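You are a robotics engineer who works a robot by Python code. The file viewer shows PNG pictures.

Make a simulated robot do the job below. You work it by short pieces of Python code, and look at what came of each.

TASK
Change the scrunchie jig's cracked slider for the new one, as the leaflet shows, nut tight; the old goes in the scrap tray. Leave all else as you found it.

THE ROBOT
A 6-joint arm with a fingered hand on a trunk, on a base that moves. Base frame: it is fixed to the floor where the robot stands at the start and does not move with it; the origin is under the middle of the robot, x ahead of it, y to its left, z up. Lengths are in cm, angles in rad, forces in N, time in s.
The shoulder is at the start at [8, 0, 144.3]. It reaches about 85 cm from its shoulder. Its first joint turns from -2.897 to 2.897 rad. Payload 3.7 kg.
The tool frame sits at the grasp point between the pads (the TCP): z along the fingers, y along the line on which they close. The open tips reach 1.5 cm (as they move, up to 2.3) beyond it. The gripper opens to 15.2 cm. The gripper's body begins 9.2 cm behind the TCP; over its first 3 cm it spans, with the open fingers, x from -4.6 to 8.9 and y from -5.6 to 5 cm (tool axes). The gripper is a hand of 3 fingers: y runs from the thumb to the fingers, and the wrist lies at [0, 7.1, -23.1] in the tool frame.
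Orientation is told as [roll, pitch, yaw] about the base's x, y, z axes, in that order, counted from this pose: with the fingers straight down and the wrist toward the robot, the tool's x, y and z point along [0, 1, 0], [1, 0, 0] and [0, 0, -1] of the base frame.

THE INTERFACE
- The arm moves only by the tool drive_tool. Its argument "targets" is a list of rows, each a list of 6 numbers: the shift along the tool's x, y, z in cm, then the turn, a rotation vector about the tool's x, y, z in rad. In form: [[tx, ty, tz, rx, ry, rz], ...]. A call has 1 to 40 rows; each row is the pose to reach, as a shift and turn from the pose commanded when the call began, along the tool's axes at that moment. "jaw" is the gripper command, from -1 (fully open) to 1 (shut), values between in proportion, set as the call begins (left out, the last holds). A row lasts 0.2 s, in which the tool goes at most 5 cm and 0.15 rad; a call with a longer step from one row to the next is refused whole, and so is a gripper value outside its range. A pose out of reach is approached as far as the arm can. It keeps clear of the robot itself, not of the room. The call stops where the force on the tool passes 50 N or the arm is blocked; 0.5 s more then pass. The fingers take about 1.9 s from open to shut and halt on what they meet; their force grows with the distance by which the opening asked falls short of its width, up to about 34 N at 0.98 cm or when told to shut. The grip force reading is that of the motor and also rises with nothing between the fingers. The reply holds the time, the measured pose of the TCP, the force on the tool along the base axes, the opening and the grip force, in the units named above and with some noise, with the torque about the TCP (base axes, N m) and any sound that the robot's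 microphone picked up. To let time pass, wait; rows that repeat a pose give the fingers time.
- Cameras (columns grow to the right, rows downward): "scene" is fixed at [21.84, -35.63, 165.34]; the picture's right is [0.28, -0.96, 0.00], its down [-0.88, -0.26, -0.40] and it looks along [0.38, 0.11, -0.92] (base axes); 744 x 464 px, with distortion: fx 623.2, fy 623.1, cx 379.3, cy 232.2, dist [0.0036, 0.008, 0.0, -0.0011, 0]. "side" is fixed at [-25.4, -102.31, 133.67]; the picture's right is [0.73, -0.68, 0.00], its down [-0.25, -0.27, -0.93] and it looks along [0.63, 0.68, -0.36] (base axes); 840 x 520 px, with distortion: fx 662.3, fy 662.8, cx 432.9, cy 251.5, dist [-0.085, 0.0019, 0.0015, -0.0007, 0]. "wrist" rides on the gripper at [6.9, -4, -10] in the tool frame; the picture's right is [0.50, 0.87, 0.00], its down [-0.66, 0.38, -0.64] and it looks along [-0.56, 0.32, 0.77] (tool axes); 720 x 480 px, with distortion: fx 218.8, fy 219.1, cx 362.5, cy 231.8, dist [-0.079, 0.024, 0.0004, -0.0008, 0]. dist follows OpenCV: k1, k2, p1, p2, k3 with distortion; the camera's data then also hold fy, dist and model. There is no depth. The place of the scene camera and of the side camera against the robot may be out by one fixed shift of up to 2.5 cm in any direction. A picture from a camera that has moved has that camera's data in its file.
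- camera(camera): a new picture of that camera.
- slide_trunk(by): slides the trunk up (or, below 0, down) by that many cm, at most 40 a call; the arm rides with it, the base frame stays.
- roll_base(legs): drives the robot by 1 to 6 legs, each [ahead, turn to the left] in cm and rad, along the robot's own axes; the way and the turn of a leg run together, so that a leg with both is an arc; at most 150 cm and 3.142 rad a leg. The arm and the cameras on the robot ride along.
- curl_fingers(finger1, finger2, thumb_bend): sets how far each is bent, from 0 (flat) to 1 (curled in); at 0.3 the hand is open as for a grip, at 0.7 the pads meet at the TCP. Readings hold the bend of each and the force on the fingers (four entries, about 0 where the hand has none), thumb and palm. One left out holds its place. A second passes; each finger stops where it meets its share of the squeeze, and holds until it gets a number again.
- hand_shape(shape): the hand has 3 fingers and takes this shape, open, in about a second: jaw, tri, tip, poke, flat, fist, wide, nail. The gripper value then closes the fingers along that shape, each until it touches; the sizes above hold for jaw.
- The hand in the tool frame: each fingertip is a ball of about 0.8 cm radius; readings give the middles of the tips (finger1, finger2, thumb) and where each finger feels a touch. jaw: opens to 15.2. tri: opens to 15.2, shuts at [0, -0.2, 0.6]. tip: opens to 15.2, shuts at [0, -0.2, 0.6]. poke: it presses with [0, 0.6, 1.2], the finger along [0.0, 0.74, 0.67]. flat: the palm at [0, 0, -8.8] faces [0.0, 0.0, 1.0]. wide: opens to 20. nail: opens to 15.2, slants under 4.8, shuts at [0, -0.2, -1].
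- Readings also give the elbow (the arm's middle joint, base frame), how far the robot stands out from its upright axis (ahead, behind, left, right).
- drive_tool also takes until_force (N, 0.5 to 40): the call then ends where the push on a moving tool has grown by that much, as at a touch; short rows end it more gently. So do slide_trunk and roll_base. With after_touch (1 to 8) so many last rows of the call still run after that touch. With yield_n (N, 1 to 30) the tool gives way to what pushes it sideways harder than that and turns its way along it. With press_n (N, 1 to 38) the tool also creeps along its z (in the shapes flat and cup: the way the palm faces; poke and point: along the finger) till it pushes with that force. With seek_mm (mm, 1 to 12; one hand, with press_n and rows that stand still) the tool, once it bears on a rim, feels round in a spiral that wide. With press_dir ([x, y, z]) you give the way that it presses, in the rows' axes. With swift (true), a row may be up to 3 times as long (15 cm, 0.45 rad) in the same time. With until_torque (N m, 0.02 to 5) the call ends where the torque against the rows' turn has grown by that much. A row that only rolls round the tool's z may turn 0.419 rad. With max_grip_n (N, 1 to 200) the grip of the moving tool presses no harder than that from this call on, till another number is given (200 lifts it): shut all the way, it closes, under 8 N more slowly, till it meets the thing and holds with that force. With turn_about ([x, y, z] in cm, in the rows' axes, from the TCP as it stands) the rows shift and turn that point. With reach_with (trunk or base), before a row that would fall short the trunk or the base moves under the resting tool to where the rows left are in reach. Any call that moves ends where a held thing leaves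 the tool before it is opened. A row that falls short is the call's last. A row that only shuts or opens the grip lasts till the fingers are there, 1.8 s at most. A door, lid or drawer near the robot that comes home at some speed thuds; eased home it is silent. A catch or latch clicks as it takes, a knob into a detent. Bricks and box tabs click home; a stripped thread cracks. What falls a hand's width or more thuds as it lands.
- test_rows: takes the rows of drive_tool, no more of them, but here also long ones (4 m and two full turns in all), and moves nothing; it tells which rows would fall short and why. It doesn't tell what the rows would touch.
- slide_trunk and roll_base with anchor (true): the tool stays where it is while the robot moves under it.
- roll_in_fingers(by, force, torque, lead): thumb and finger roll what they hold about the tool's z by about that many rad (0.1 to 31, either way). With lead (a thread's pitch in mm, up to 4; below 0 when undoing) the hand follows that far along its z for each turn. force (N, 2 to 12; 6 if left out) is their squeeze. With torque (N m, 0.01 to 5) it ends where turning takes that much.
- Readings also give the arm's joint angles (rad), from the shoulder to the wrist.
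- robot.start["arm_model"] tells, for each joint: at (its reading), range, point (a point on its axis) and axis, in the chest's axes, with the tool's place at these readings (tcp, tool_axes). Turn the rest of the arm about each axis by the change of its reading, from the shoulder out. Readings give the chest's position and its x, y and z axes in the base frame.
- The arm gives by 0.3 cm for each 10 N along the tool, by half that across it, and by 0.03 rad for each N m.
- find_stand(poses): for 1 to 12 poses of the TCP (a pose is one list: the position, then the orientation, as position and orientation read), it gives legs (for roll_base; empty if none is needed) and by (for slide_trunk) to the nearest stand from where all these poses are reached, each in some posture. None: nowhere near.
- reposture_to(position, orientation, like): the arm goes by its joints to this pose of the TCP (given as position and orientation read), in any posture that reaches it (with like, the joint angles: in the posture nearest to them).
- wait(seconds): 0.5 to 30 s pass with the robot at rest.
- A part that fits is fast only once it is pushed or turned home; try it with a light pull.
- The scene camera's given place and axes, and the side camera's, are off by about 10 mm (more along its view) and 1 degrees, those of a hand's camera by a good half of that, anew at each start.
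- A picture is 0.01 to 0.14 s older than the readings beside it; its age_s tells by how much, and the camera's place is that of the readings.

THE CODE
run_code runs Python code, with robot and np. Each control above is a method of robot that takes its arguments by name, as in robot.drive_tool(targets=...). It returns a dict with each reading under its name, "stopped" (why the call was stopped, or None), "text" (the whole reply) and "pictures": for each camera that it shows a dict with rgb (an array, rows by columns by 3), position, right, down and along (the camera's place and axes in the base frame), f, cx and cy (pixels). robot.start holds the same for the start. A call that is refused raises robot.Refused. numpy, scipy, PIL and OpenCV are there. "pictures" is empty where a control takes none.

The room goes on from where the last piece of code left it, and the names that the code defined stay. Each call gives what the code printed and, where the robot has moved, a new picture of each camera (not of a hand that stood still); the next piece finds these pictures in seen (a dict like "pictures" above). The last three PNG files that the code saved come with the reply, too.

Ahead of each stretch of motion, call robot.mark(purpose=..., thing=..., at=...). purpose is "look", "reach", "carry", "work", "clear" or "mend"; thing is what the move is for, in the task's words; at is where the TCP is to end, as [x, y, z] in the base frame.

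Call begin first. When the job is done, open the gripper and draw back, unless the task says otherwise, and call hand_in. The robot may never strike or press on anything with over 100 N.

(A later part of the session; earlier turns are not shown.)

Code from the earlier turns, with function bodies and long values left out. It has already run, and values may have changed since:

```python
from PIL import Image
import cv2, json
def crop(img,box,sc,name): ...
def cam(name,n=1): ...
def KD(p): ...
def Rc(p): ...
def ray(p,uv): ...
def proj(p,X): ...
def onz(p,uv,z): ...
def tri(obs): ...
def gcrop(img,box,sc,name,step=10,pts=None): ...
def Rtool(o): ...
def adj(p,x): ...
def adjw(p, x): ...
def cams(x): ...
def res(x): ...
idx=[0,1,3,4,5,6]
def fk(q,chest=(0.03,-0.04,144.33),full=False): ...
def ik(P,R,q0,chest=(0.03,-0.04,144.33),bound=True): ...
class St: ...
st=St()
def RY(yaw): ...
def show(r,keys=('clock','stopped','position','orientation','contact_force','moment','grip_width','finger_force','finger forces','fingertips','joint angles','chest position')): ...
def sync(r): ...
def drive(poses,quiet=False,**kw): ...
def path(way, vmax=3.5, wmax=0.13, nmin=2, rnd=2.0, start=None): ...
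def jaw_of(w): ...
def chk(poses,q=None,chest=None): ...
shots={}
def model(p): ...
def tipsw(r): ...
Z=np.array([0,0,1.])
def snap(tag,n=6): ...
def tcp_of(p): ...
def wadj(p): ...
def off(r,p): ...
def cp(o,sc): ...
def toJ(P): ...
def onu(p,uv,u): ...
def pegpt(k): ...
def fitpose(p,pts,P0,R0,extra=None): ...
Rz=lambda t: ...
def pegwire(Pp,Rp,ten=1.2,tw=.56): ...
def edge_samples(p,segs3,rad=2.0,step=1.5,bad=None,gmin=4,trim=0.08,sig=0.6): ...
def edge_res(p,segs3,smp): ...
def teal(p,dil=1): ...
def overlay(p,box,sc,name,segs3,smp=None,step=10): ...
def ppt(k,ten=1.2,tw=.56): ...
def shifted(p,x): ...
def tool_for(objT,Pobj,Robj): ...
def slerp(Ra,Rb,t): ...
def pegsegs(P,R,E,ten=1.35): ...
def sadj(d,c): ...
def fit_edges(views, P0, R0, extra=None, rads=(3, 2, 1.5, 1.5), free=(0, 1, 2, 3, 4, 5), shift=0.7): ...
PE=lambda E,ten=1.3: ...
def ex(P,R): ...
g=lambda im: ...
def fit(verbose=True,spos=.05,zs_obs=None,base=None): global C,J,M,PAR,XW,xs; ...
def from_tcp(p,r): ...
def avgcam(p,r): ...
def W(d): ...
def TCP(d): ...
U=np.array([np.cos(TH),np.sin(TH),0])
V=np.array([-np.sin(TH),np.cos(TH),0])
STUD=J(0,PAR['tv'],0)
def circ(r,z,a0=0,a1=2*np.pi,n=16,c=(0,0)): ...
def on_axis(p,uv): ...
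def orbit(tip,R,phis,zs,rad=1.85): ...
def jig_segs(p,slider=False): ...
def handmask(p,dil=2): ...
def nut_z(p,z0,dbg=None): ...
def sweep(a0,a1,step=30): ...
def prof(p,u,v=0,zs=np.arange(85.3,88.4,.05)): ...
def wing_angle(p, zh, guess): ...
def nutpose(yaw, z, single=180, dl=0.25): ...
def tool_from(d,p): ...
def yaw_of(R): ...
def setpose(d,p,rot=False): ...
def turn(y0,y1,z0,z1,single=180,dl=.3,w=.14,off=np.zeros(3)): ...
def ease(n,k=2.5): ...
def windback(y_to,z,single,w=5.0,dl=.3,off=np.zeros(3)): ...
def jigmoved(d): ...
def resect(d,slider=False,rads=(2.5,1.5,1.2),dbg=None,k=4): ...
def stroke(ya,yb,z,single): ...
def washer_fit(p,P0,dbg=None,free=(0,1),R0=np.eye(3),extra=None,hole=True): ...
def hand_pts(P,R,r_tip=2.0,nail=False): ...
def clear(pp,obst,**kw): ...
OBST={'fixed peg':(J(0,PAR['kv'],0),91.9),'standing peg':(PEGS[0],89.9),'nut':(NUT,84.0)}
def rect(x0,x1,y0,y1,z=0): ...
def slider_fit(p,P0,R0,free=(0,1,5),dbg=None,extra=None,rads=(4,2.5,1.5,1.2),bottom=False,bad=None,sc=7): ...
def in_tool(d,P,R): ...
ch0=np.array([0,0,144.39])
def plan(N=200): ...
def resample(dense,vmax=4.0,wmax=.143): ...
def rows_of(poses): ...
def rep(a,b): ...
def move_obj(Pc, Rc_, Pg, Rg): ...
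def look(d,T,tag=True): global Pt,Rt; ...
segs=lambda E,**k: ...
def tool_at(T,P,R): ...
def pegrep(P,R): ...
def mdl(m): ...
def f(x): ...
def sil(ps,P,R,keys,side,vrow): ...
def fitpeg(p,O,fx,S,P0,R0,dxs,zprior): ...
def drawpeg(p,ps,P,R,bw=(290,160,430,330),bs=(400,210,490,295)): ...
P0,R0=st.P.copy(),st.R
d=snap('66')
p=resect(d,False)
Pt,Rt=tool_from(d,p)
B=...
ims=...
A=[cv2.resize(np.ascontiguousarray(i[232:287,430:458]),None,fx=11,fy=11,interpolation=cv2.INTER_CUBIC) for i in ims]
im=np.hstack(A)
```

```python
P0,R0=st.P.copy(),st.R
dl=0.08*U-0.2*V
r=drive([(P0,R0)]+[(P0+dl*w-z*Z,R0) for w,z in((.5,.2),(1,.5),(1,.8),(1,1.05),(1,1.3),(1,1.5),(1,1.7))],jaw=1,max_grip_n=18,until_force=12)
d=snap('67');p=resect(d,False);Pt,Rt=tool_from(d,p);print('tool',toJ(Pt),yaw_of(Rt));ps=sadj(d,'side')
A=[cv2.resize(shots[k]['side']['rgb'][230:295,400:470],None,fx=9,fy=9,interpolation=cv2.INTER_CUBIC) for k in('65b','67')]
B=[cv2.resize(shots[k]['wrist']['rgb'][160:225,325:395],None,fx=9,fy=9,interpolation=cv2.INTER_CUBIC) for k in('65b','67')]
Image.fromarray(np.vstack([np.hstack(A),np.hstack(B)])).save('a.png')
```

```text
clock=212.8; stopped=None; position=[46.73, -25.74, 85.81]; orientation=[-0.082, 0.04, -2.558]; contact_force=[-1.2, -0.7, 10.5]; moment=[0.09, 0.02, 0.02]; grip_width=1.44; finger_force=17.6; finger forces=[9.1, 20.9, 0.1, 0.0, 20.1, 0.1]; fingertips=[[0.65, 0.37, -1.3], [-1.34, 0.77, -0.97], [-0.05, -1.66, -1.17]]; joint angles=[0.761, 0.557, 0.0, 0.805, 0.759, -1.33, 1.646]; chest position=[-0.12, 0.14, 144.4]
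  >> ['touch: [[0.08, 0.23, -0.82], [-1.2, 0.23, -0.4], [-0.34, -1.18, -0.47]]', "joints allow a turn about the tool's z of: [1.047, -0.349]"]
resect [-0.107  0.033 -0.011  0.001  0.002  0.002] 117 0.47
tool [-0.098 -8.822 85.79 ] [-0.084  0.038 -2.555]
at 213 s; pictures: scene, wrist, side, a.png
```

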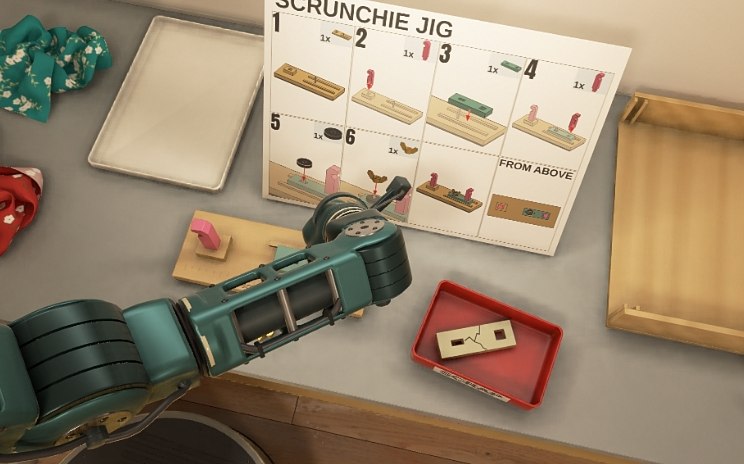

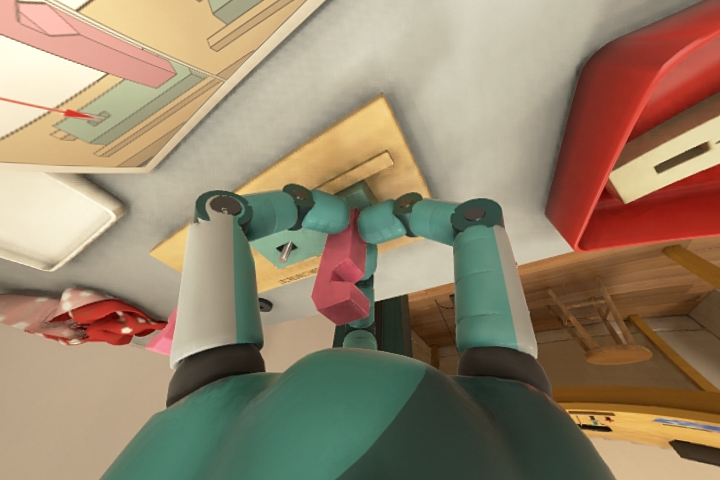

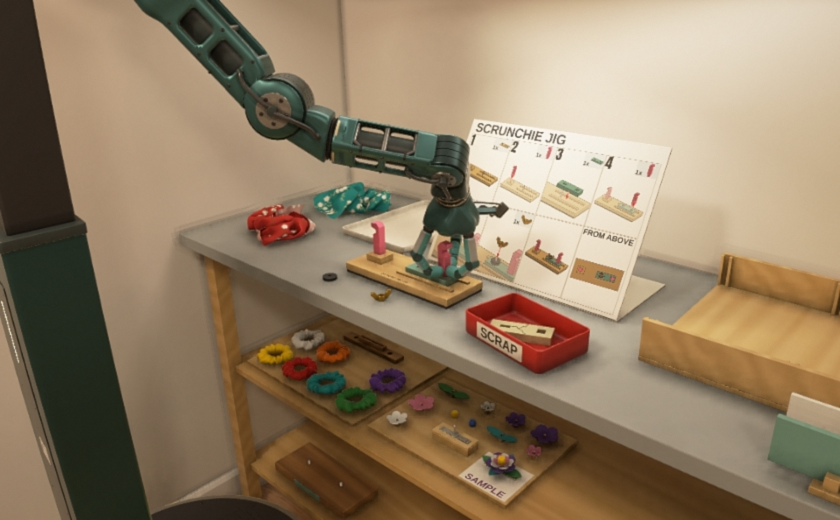

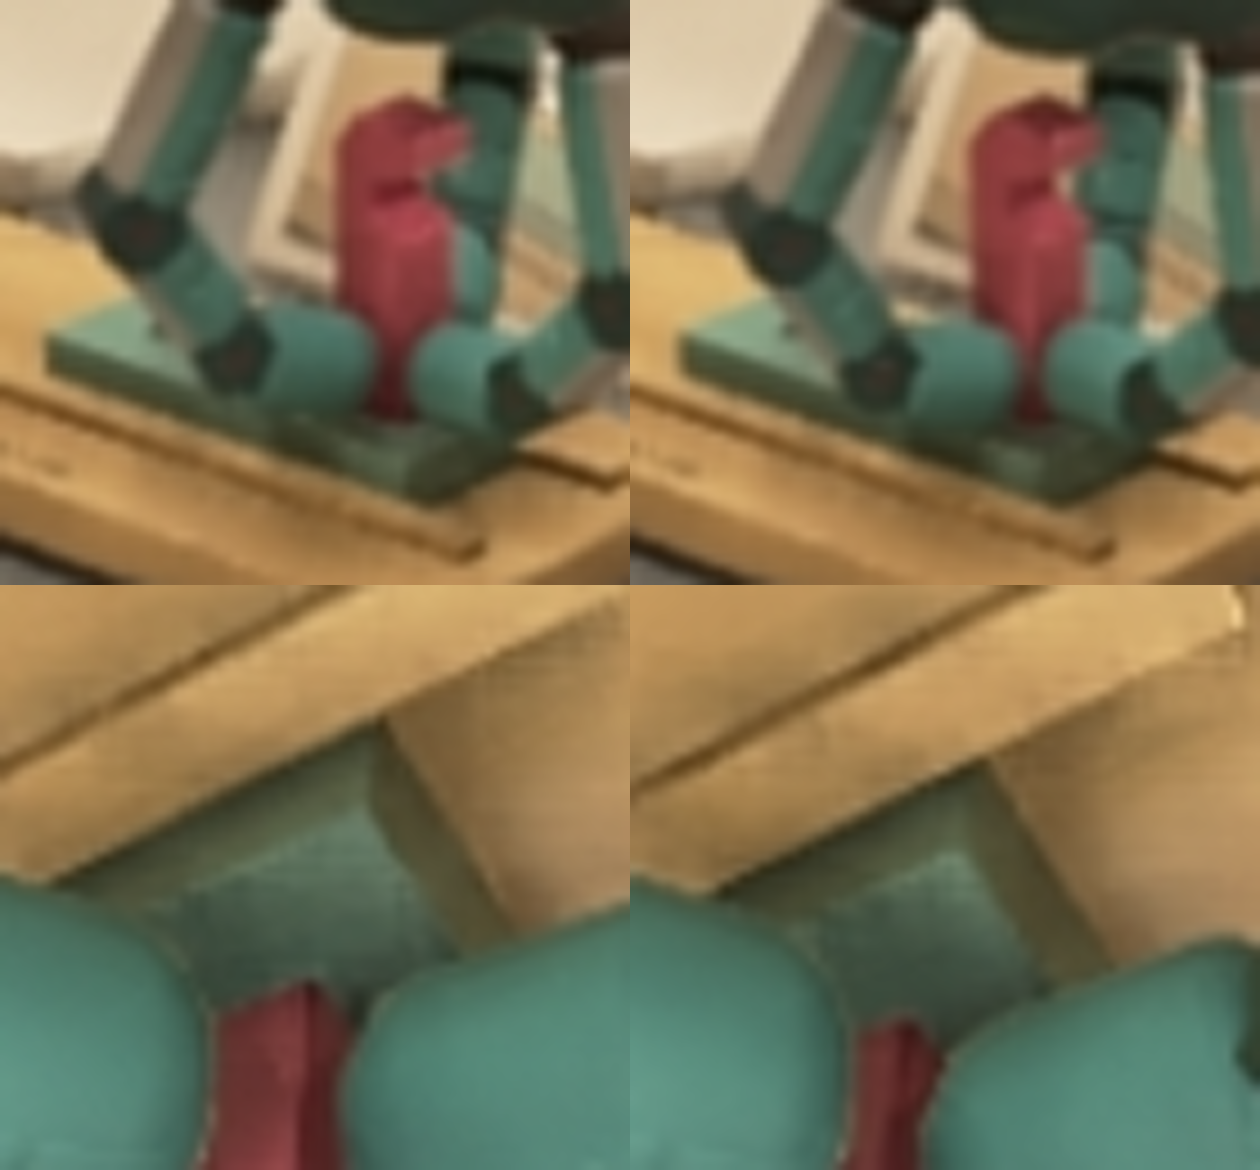

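```python
OBST={'fixed peg':OBST['fixed peg'],'hook peg':(J(0,-8.15,0),91.9),'nut':OBST['nut']}
P0,R0=st.P.copy(),st.R
robot.mark(purpose='clear',thing='hook peg',at=[float(x) for x in P0+7.8*Z])
r=drive([(P0+z*Z+0.1*V*w,R0) for z,w in((.25,.3),(.5,.7),(.6,1),(.6,1),(.6,1),(.6,1))],jaw=jaw_of(4.2),max_grip_n=6)
d=snap('68');gcrop(d['wrist']['rgb'],(260,150,460,340),5,'a.png',10)
P0=st.P.copy();RWp=RY(np.radians(-122));Pw=np.array([35.63,-4.83,85.0])
pp=path([(np.r_[(J(0,-8.3,0))[:2],93.2],RY(np.radians(-144))),(np.array([38,-11,93.2]),RY(np.radians(-128))),(Pw+[0,-.6,4.5],RWp),(Pw,RWp)],vmax=3.4,rnd=1.5)
print(len(pp),clear(pp,OBST,nail=True,r_tip=2.85));print(np.array([toJ(P) for P,R in pp]).round(1))
print(robot.test_rows(targets=rows_of(pp))['text']);chk(pp[::4]+[(Pw-3.2*Z,RWp)])
```

```text
clock=214.2; stopped=None; position=[46.67, -25.27, 85.86]; orientation=[-0.084, 0.034, -2.555]; contact_force=[0.1, 0.9, -0.3]; moment=[-0.01, 0.01, 0.0]; grip_width=4.5; finger_force=0.1; finger forces=[0.1, 0.1, 0.1, 0.1, 0.1, 0.1]; fingertips=[[2.46, 1.43, -1.02], [-2.54, 1.38, -1.02], [0.01, -3.02, -1.01]]; joint angles=[0.757, 0.539, 0.0, 0.843, 0.752, -1.344, 1.667]; chest position=[0.06, 0.02, 144.34]
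  >> ['mean force: [-0.01, 0.08, 0.31]', "joints allow a turn about the tool's z of: [1.047, -0.349]"]
13 {'fixed peg': 2.0, 'hook peg': 0.1, 'nut': 5.9, 'leaflet': 6.2}
[[ 0.1 -8.4 86.9]
 [ 0.  -8.4 89.1]
 [-0.  -8.3 92.2]
 [-1.  -6.2 93.2]
 [-2.4 -3.3 93.2]
 [-3.9 -0.4 93.2]
 [-5.3  2.6 93.2]
 [-6.7  5.5 93.2]
 [-7.8  8.2 92.2]
 [-8.6 10.8 90.5]
 [-9.1 12.5 88.2]
 [-9.1 12.8 86.1]
 [-9.1 13.  85. ]]
every row is in reach
fingertips at the last pose, as now bent (base frame): [[37.1, -7.4, 85.9], [32.8, -4.7, 85.9], [37.3, -2.3, 85.9]]
[ 46.658 -25.255  86.934] [-0.072  0.029 -2.549] [ 0.752  0.512  0.939  0.737 -1.387  1.705] 0.0
[ 43.693 -20.394  93.2  ] [ 0.     0.    -2.419] [ 0.691  0.293  1.546  0.693 -1.678  1.863] 0.0
[37.338 -9.445 92.167] [ 0.     0.    -2.205] [ 0.544 -0.003  1.898  0.711 -1.762  1.85 ] 0.0
[35.63 -4.83 85.  ] [ 0.     0.    -2.129] [ 0.428 -0.106  1.735  0.692 -1.532  1.709] 0.0
[35.63 -4.83 81.8 ] [ 0.     0.    -2.129] [ 0.428 -0.093  1.6    0.699 -1.438  1.63 ] 0.0
at 214 s; pictures: scene, wrist, side, a.png
```

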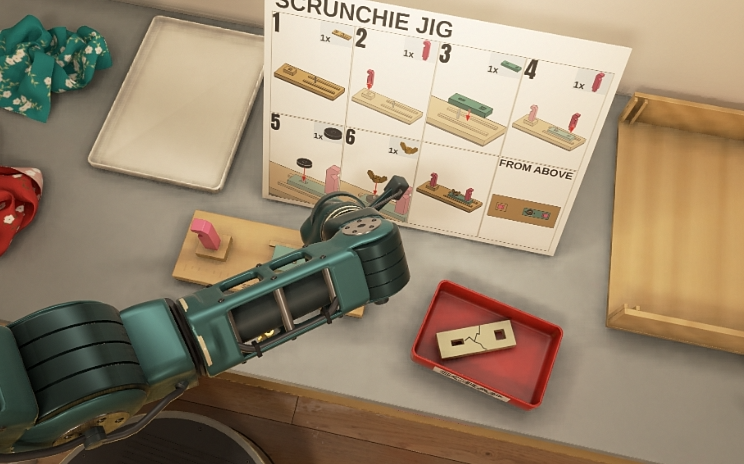

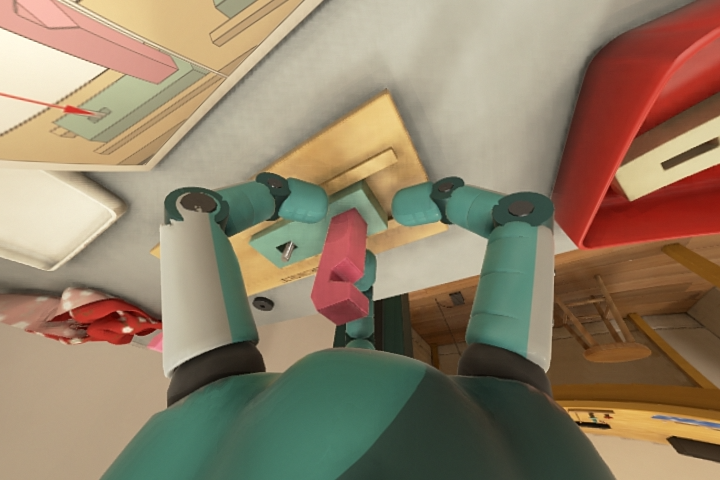

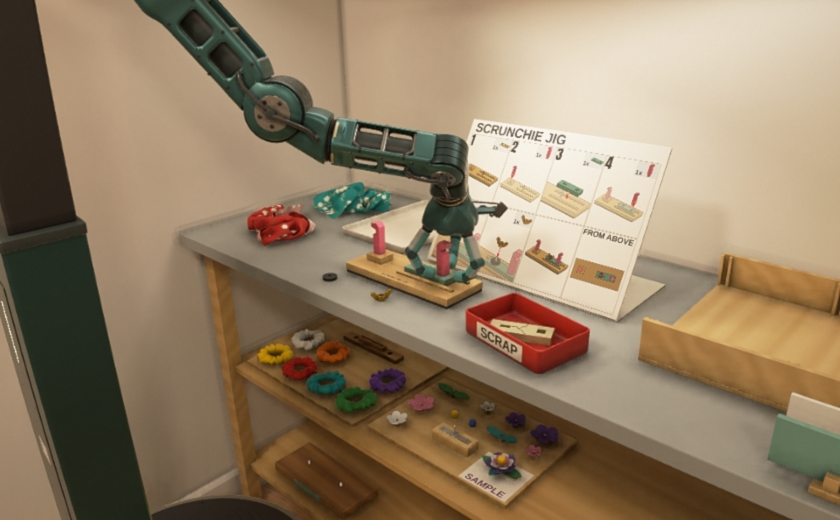

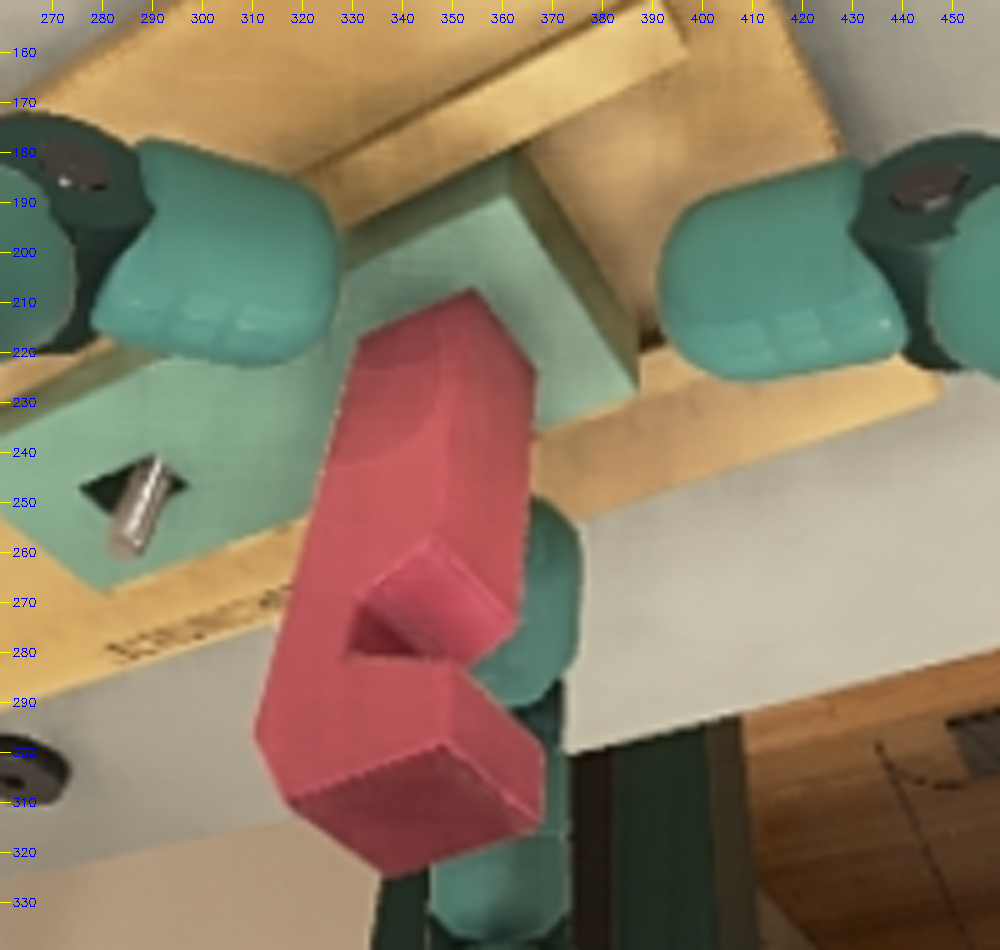

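```python
pp=path([(np.r_[(J(0,-8.3,0))[:2],94.2],RY(np.radians(-144))),(np.array([38,-11,93.0]),RY(np.radians(-128))),(Pw+[0,-.6,4.5],RWp),(Pw,RWp)],vmax=3.2,rnd=1.2)
print(len(pp),clear(pp,OBST,nail=True,r_tip=2.85));print(np.array([toJ(P) for P,R in pp]).round(1))
r=drive(pp[:4],quiet=True) if False else None
robot.mark(purpose='reach',thing='washer',at=[35.63,-4.83,81.9])
r=drive(pp)
d=snap('69');p=W(d);Pt,Rt=TCP(d)
Pws,_=washer_fit(p,np.array([35.63,-4.83,82.65]),dbg='a.png');print(Pws,Pt,yaw_of(Rt))
gcrop(d['scene']['rgb'],(230,220,400,330),8,'c.png',10);jigmoved(d)
```

```text
14 {'fixed peg': 1.8, 'hook peg': 0.1, 'nut': 5.9, 'leaflet': 6.1}
[[ 0.1 -8.4 86.9]
 [ 0.  -8.4 88.9]
 [ 0.  -8.3 91.9]
 [-0.3 -7.6 94.1]
 [-1.7 -4.9 93.9]
 [-3.  -2.2 93.7]
 [-4.3  0.6 93.5]
 [-5.7  3.3 93.3]
 [-7.   6.  93. ]
 [-7.9  8.6 91.8]
 [-8.7 11.1 90.3]
 [-9.1 12.6 88. ]
 [-9.1 12.8 86. ]
 [-9.1 13.  85. ]]
clock=217.4; stopped=None; position=[35.6, -4.91, 84.62]; orientation=[-0.001, -0.007, -2.138]; contact_force=[-1.2, -0.2, 0.4]; moment=[-0.01, 0.0, -0.01]; grip_width=4.02; finger_force=0.0; finger forces=[0.0, 0.0, 0.0, 0.1, 0.0, 0.0]; fingertips=[[2.46, 1.43, -1.02], [-2.54, 1.38, -1.02], [0.01, -3.02, -1.01]]; joint angles=[0.424, -0.105, 0.0, 1.728, 0.684, -1.52, 1.714]; chest position=[0.03, 0.05, 144.34]
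  >> ["joints allow a turn about the tool's z of: [1.047, -0.873]"]
n [85] med 0.39 sd [0.005 0.006] shift []
[35.666 -4.702 82.65 ] [35.527 -4.921 84.702] [-0.001 -0.007 -2.137]
[7.2  6.34] [-0.08 -0.03]
at 217 s; pictures: scene, wrist, side, a.png, c.png
```

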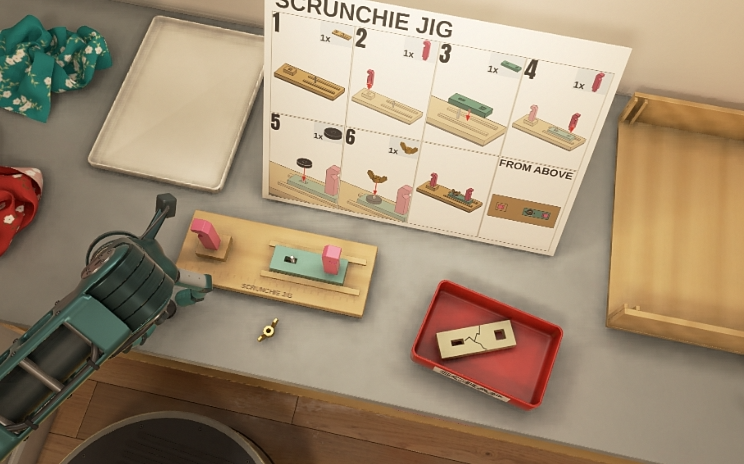

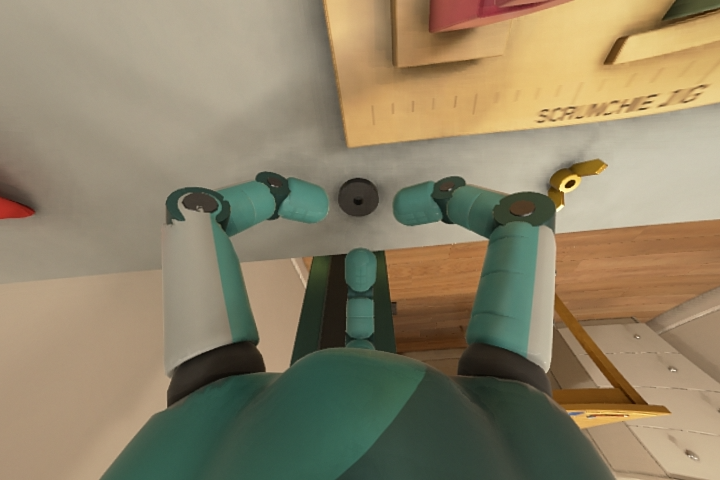

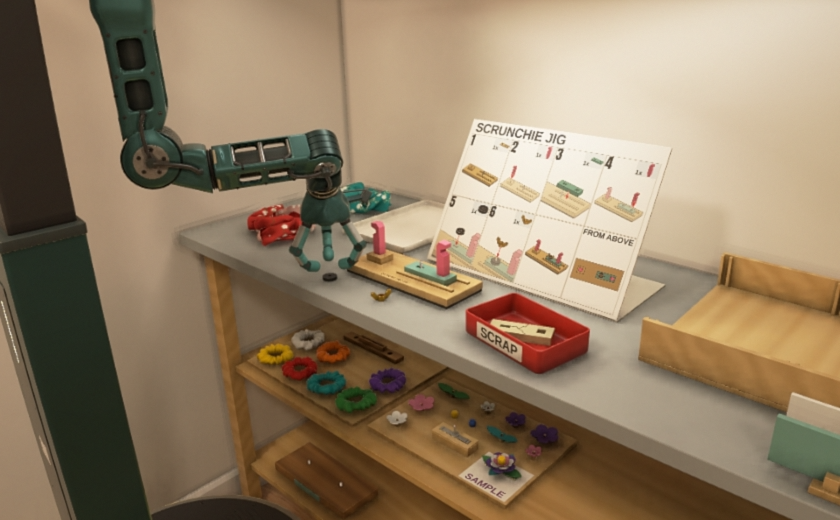

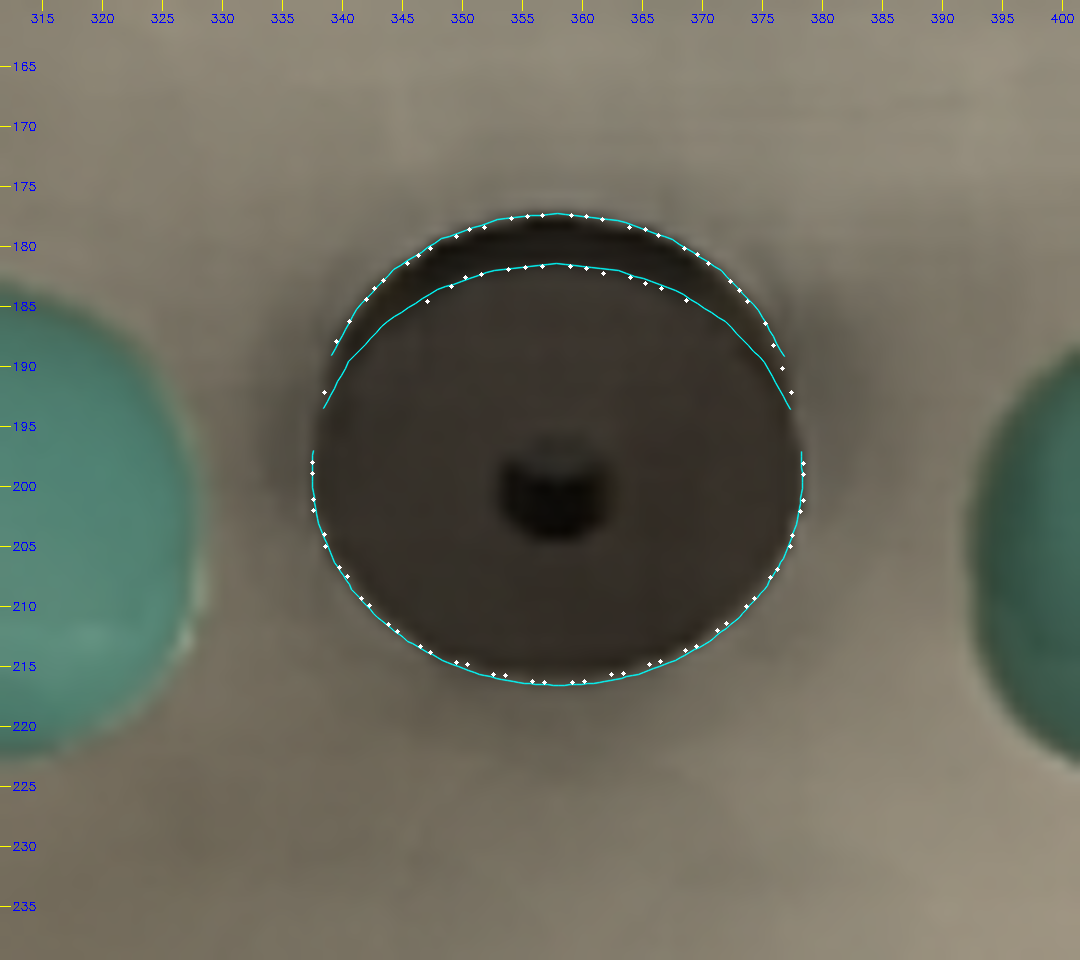

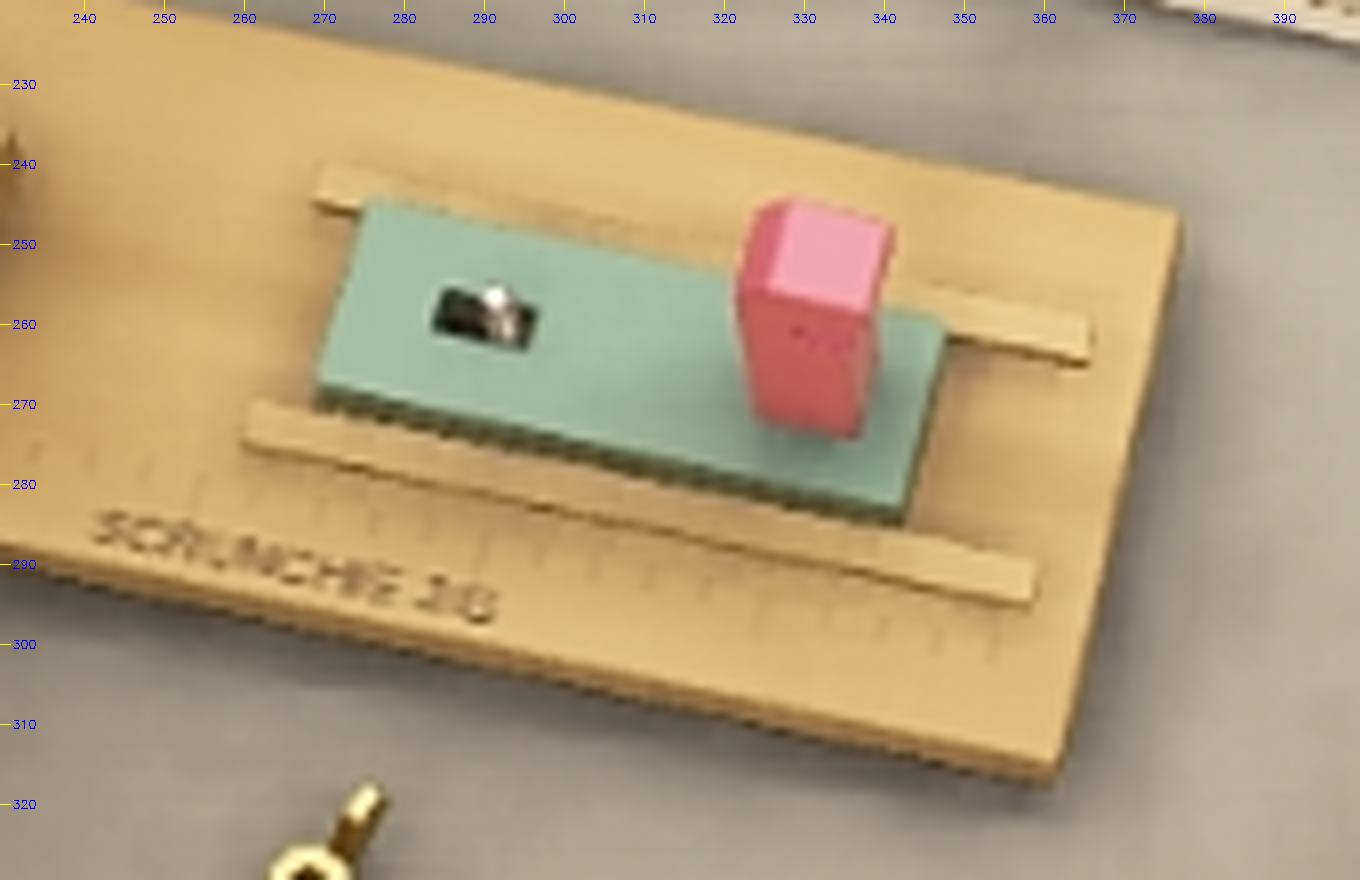

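```python
st.P=Pt.copy();st.R=slerp(Rt,Rtool(st.r['orientation']),.5)
G=np.r_[Pws[:2],82.3];P0,R0=st.P.copy(),st.R
pp=[(P0+(G-P0)*[w,w,z],slerp(R0,RWp,w)) for w,z in((.6,.2),(1,.55),(1,.85),(1,1))]
r=drive(pp,jaw=jaw_of(3.6))
r=drive([(st.P,st.R)]*3,press_n=3)
r=drive([(st.P,st.R)]*7,press_n=3,jaw=1,max_grip_n=5)
d=snap('70');gcrop(d['wrist']['rgb'],(280,160,440,310),7,'a.png',10)
for yw in(-85,-90,-95):
    for z in (85,89,93): 
        q,e=ik(np.r_[STUD[:2],z],RY(np.radians(yw)),np.array(r['joint angles']),ch0,bound=False);print(yw,z,q[idx].round(2))
```

```text
clock=218.5; stopped=None; position=[35.82, -4.57, 82.52]; orientation=[0.0, 0.005, -2.129]; contact_force=[-0.1, -0.7, 0.2]; moment=[0.02, 0.01, -0.01]; grip_width=3.57; finger_force=0.1; finger forces=[0.0, 0.0, 0.0, 0.0, 0.0, 0.1]; fingertips=[[2.2, 1.33, -0.97], [-2.23, 1.29, -1.01], [0.0, -2.7, -0.97]]; joint angles=[0.421, -0.094, 0.0, 1.625, 0.702, -1.452, 1.649]; chest position=[0.05, 0.03, 144.34]
  >> ["joints allow a turn about the tool's z of: [1.047, -1.047]"]
clock=219.5; stopped=None; position=[35.8, -4.63, 82.19]; orientation=[0.0, 0.005, -2.129]; contact_force=[-0.4, 0.4, 0.0]; moment=[-0.02, 0.03, -0.01]; grip_width=3.55; finger_force=0.1; finger forces=[0.1, 0.0, 0.0, 0.1, 0.0, 0.0]; fingertips=[[2.2, 1.33, -0.97], [-2.38, 1.32, -1.05], [0.0, -2.59, -1.01]]; joint angles=[0.421, -0.094, 0.0, 1.613, 0.703, -1.443, 1.642]; chest position=[0.04, 0.04, 144.34]
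  >> ['mean force: [-0.26, 0.03, 0.1]', "joints allow a turn about the tool's z of: [1.047, -1.047]"]
clock=222.0; stopped=None; position=[35.8, -4.65, 82.18]; orientation=[0.0, 0.005, -2.129]; contact_force=[-0.8, -0.3, 1.8]; moment=[0.02, 0.07, 0.0]; grip_width=2.35; finger_force=5.1; finger forces=[3.8, 5.7, 0.1, 0.0, 3.3, 0.1]; fingertips=[[1.68, 0.92, -1.0], [-1.72, 1.09, -1.12], [0.01, -2.06, -1.05]]; joint angles=[0.422, -0.093, 0.0, 1.611, 0.703, -1.443, 1.642]; chest position=[-0.01, 0.06, 144.29]
  >> ['mean force: [-0.58, -0.06, 2.48]', 'touch: [[1.1, 0.79, -0.4], [-1.23, 0.68, -0.47], [-0.34, -1.39, -0.41]]', "joints allow a turn about the tool's z of: [1.047, -1.047]"]
-85 85 [ 0.6   0.62  0.67  0.53 -1.75  0.86]
-85 89 [ 0.6   0.55  0.95  0.56 -1.94  0.97]
-85 93 [ 0.6   0.54  1.14  0.6  -2.08  1.07]
-90 85 [ 0.61  0.59  0.73  0.56 -1.74  0.94]
-90 89 [ 0.61  0.53  0.99  0.59 -1.91  1.05]
-90 93 [ 0.61  0.52  1.17  0.63 -2.04  1.16]
-95 85 [ 0.61  0.56  0.78  0.6  -1.71  1.02]
-95 89 [ 0.61  0.51  1.03  0.62 -1.88  1.13]
-95 93 [ 0.61  0.5   1.2   0.66 -2.01  1.24]
at 222 s; pictures: scene, wrist, side, a.png
```

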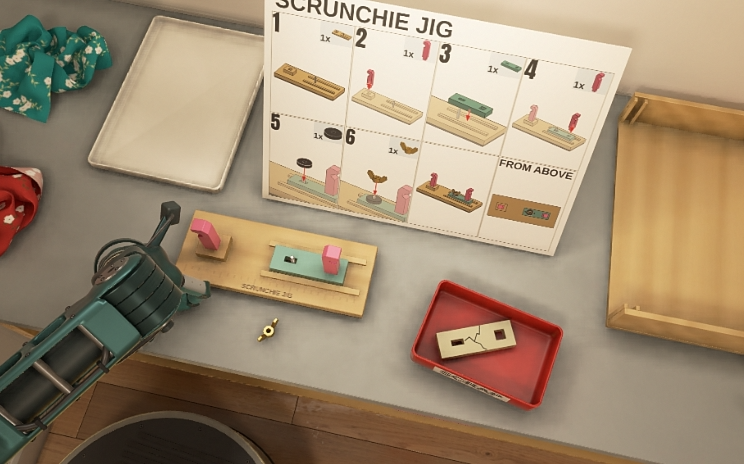

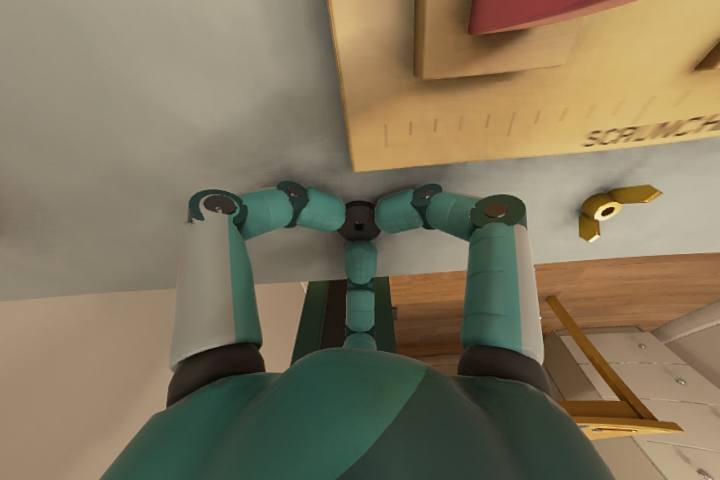

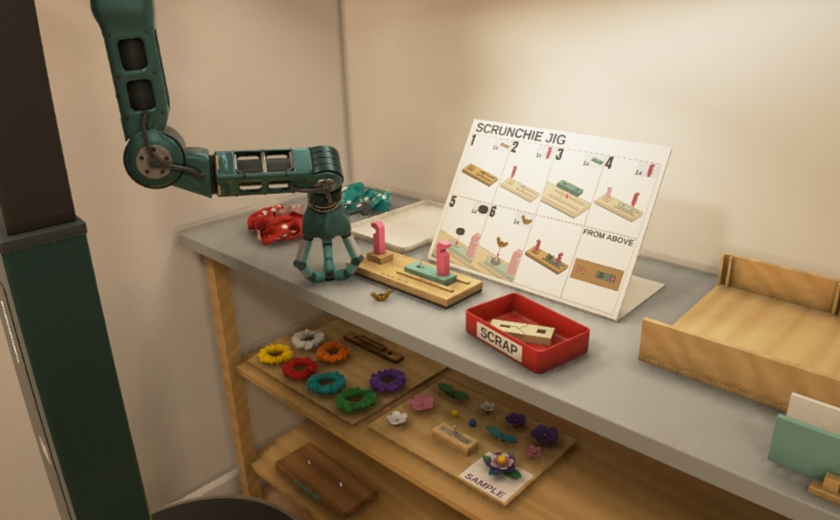

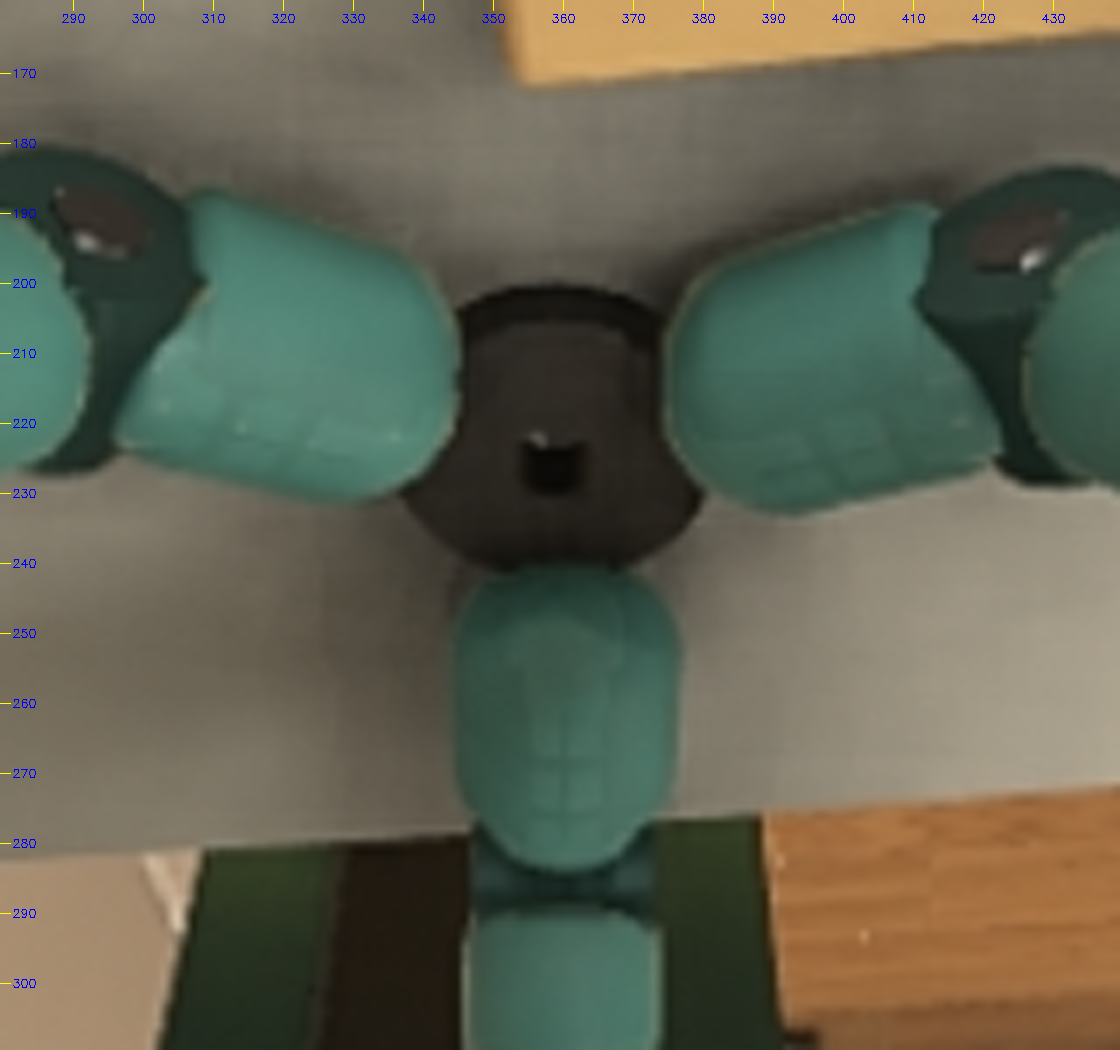

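```python
for k in list(shots)[26:42]+['70']:
    r_=shots[k].get('r')
    if r_: print(k,r_.get('clock'),r_.get('position'),r_.get('contact_force'),r_.get('grip_width'),r_.get('finger forces'),[l for l in r_['text'].split('\n') if 'touch' in l or 'shape' in l])
p=W(d);Pt,Rt=TCP(d)
a_,b_=washer_fit(p,Pws,dbg='a.png');print(a_,Pt)
gcrop(d['side']['rgb'],(290,235,370,295),14,'b.png',10)
```

```text
27 110.2 [46.02, -19.36, 87.15] [0.5, -1.1, 0.6] 2.34 [1.8, 1.8, 0.0, 0.0, 2.3, 0.0] ['shape: tip', 'touch: [[1.07, 0.76, 0.91], [-1.08, 0.8, 0.94], [0.1, -1.3, 0.85]]']
28 112.0 [46.03, -19.42, 88.35] [0.1, 0.1, -0.1] 1.79 [0.0, 0.0, 0.0, 0.0, 0.0, 0.0] ['shape: tip']
29 116.6 [46.03, -19.43, 88.36] [-0.4, 0.1, 0.2] 3.94 [0.0, 0.1, 0.0, 0.0, 0.0, 0.0] ['shape: nail']
30 119.5 [46.05, -19.44, 85.45] [-0.3, 0.2, 0.8] 3.37 [0.0, 0.6, 0.0, 0.0, 0.2, 0.0] ['shape: nail', 'touch: [-, [-1.64, 1.26, -0.17], -]']
31 122.1 [46.07, -19.35, 85.38] [-0.7, 0.0, 2.9] 2.49 [4.9, 4.2, 0.0, 0.1, 3.0, 0.0] ['shape: nail', 'touch: [[1.31, 0.67, -0.86], [-1.2, 0.91, -0.86], [0.04, -1.46, -0.91]]']
32 123.2 [46.08, -19.32, 87.53] [-0.1, 0.1, -0.3] 2.44 [3.5, 3.0, 0.0, 0.0, 2.4, 0.0] ['shape: nail', 'touch: [[1.2, 0.69, -0.9], [-1.12, 0.83, -0.92], [0.19, -1.44, -0.92]]']
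33 128.4 [35.67, -4.78, 81.85] [0.0, 0.2, 0.6] 2.41 [4.3, 3.9, 0.1, 0.0, 3.2, 0.1] ['shape: nail', 'touch: [[1.18, 0.7, -0.87], [-1.11, 0.73, -0.91], [0.13, -1.35, -0.81]]']
34 129.8 [35.65, -4.76, 81.9] [0.3, 0.1, 3.1] 3.93 [1.4, 0.8, 0.0, 0.1, 0.6, 0.0] ['shape: nail', 'touch: [[2.1, 1.2, -0.2], [-1.99, 1.3, -0.16], [-0.07, -2.78, -0.2]]']
35 133.8 [45.52, -21.93, 89.42] [0.3, -0.2, 0.1] 14.65 [0.0, 0.0, 0.0, 0.1, 0.1, 0.1] ['shape: tip']
36 137.0 [45.63, -21.81, 86.19] [0.4, -0.3, 0.2] 5.68 [0.3, 0.0, 0.0, 0.1, 0.1, 0.0] ['shape: tip', 'touch: [[2.98, 1.92, 1.55], -, -]']
37 139.1 [45.55, -21.91, 86.25] [-3.7, -0.5, 2.2] 4.29 [1.9, 5.7, 0.0, 0.0, 7.5, 0.0] ['shape: tip', 'touch: [[1.8, 1.67, 0.42], [-2.36, 1.35, 0.66], [-0.5, -2.34, 0.67]]']
38 140.9 [45.65, -21.87, 87.6] [0.3, 0.2, 0.1] 3.1 [0.0, 0.1, 0.0, 0.0, 0.0, 0.0] ['shape: tip']
39 144.4 [46.36, -24.37, 88.69] [0.5, 0.1, -0.1] 14.08 [0.0, 0.1, 0.1, 0.1, 0.0, 0.0] ['shape: nail']
40 150.5 [46.69, -24.18, 84.55] [-0.2, -0.4, 2.2] 4.78 [1.2, 0.9, 0.0, 0.1, 0.0, 0.0] ['shape: nail', 'touch: [[2.34, 1.37, -0.18], [-2.28, 1.41, -0.25], -]']
41 150.5 [46.69, -24.18, 84.55] [-0.2, -0.4, 2.2] 4.78 [1.2, 0.9, 0.0, 0.1, 0.0, 0.0] ['shape: nail', 'touch: [[2.34, 1.37, -0.18], [-2.28, 1.41, -0.25], -]']
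42 152.3 [46.68, -24.36, 84.51] [-0.4, 0.0, 2.8] 3.92 [6.6, 5.7, 0.0, 0.0, 3.5, 0.1] ['shape: nail', 'touch: [[1.87, 1.39, -0.55], [-1.76, 1.41, -0.51], [0.0, -2.06, -0.99]]']
70 222.0 [35.8, -4.65, 82.18] [-0.8, -0.3, 1.8] 2.35 [3.8, 5.7, 0.1, 0.0, 3.3, 0.1] ['shape: nail', 'touch: [[1.1, 0.79, -0.4], [-1.23, 0.68, -0.47], [-0.34, -1.39, -0.41]]']
n [49] med 0.25 sd [0.006 0.008] shift []
[35.652 -4.474 82.65 ] [35.713 -4.632 82.186]
at 222 s; pictures: a.png, b.png
```

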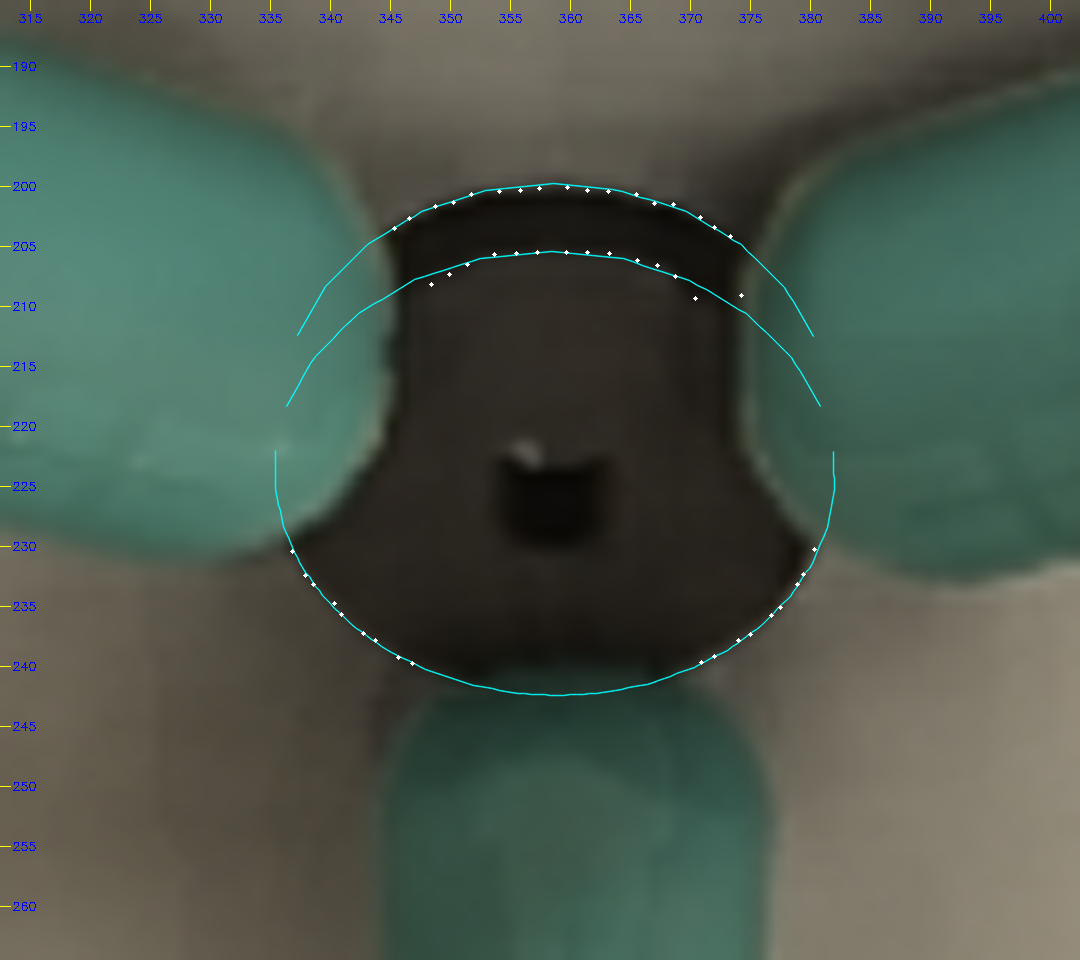

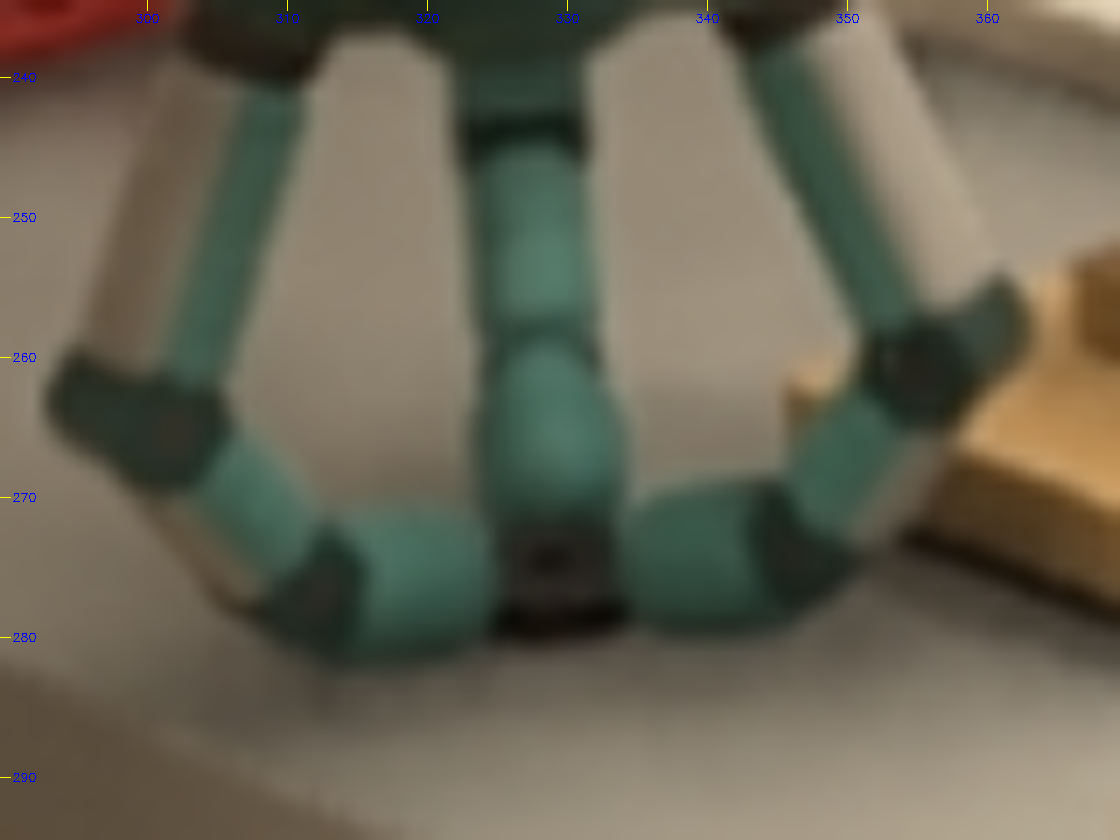

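```python
st.R=RWp
robot.mark(purpose='mend',thing='washer',at=[float(a_[0]),float(a_[1]),81.85])
P0=st.P.copy()
r=drive([(P0,RWp)],jaw=jaw_of(3.3))
G=P0+np.r_[(a_-Pt)[:2]*.7,0]
r=drive([(G-z*Z,RWp) for z in(.2,.35,.5,.65,.8)],until_force=3)
r=drive([(st.P,st.R)]*3,press_n=3)
print(r['finger forces'])
if sum(r['finger forces'][:5])>1.0:
    r=drive([(st.P,st.R)]*6,press_n=3,jaw=1,max_grip_n=5)
d=snap('71');gcrop(d['wrist']['rgb'],(280,160,440,310),7,'a.png',10)
```

```text
clock=223.2; stopped=None; position=[35.78, -4.54, 81.95]; orientation=[0.0, 0.005, -2.129]; contact_force=[0.8, 0.3, -0.4]; moment=[-0.03, 0.0, 0.01]; grip_width=3.18; finger_force=0.1; finger forces=[0.0, 0.1, 0.0, 0.0, 0.1, 0.0]; fingertips=[[2.17, 1.17, -1.02], [-2.16, 1.24, -0.98], [-0.01, -2.52, -1.02]]; joint angles=[0.422, -0.093, 0.0, 1.607, 0.703, -1.44, 1.639]; chest position=[0.02, 0.06, 144.29]
  >> ['mean force: [-0.07, -0.16, 1.16]', "joints allow a turn about the tool's z of: [1.047, -1.047]"]
clock=224.4; stopped=stopped in row 3: the force on the tool changed by as much as was asked; the commanded pose now lies on the row's line, as far along as the tool got; position=[35.84, -4.63, 81.82]; orientation=[0.0, 0.005, -2.129]; contact_force=[0.2, 0.0, 1.0]; moment=[-0.01, 0.01, -0.01]; grip_width=3.26; finger_force=0.0; finger forces=[0.0, 0.5, 0.0, 0.0, 0.2, 0.1]; fingertips=[[2.17, 1.17, -1.02], [-2.16, 1.24, -0.98], [-0.01, -2.52, -1.02]]; joint angles=[0.419, -0.093, 0.0, 1.599, 0.703, -1.433, 1.635]; chest position=[0.02, 0.06, 144.29]
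  >> ['touch: [-, [-2.01, 1.19, -0.25], -]', "joints allow a turn about the tool's z of: [1.047, -1.047]", "stopped in row 3: the force on the tool changed by as much as was asked; the commanded pose now lies on the row's line, as far along as the tool got"]
clock=225.2; stopped=None; position=[35.85, -4.62, 81.78]; orientation=[-0.002, 0.007, -2.13]; contact_force=[-0.1, 0.3, 2.3]; moment=[0.0, 0.01, 0.0]; grip_width=3.31; finger_force=0.0; finger forces=[0.4, 1.0, 0.0, 0.0, 1.7, 0.0]; fingertips=[[2.17, 1.17, -1.02], [-2.16, 1.24, -0.98], [-0.01, -2.52, -1.02]]; joint angles=[0.419, -0.091, 0.0, 1.597, 0.705, -1.431, 1.634]; chest position=[0.01, 0.06, 144.29]
  >> ['mean force: [0.2, 0.06, 1.6]', 'touch: [[2.07, 1.23, -0.27], [-2.04, 1.2, -0.28], [-0.02, -2.4, -0.16]]', "joints allow a turn about the tool's z of: [1.047, -1.047]"]
[0.4, 1.0, 0.0, 0.0, 1.7, 0.0]
clock=226.6; stopped=None; position=[35.81, -4.62, 81.77]; orientation=[0.0, 0.005, -2.128]; contact_force=[-0.8, 0.4, 4.5]; moment=[0.0, 0.03, 0.02]; grip_width=2.46; finger_force=5.1; finger forces=[3.8, 6.5, 0.1, 0.0, 3.1, 0.0]; fingertips=[[1.64, 0.94, -1.1], [-1.67, 0.97, -1.12], [0.07, -2.03, -1.11]]; joint angles=[0.419, -0.091, 0.0, 1.593, 0.703, -1.429, 1.632]; chest position=[-0.01, 0.06, 144.29]
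  >> ['mean force: [-0.07, 0.17, 2.43]', 'touch: [[1.06, 0.91, -0.99], [-1.35, 0.85, -0.7], [-0.1, -1.39, -0.89]]', "joints allow a turn about the tool's z of: [1.047, -1.047]"]
at 227 s; pictures: scene, wrist, side, a.png
```

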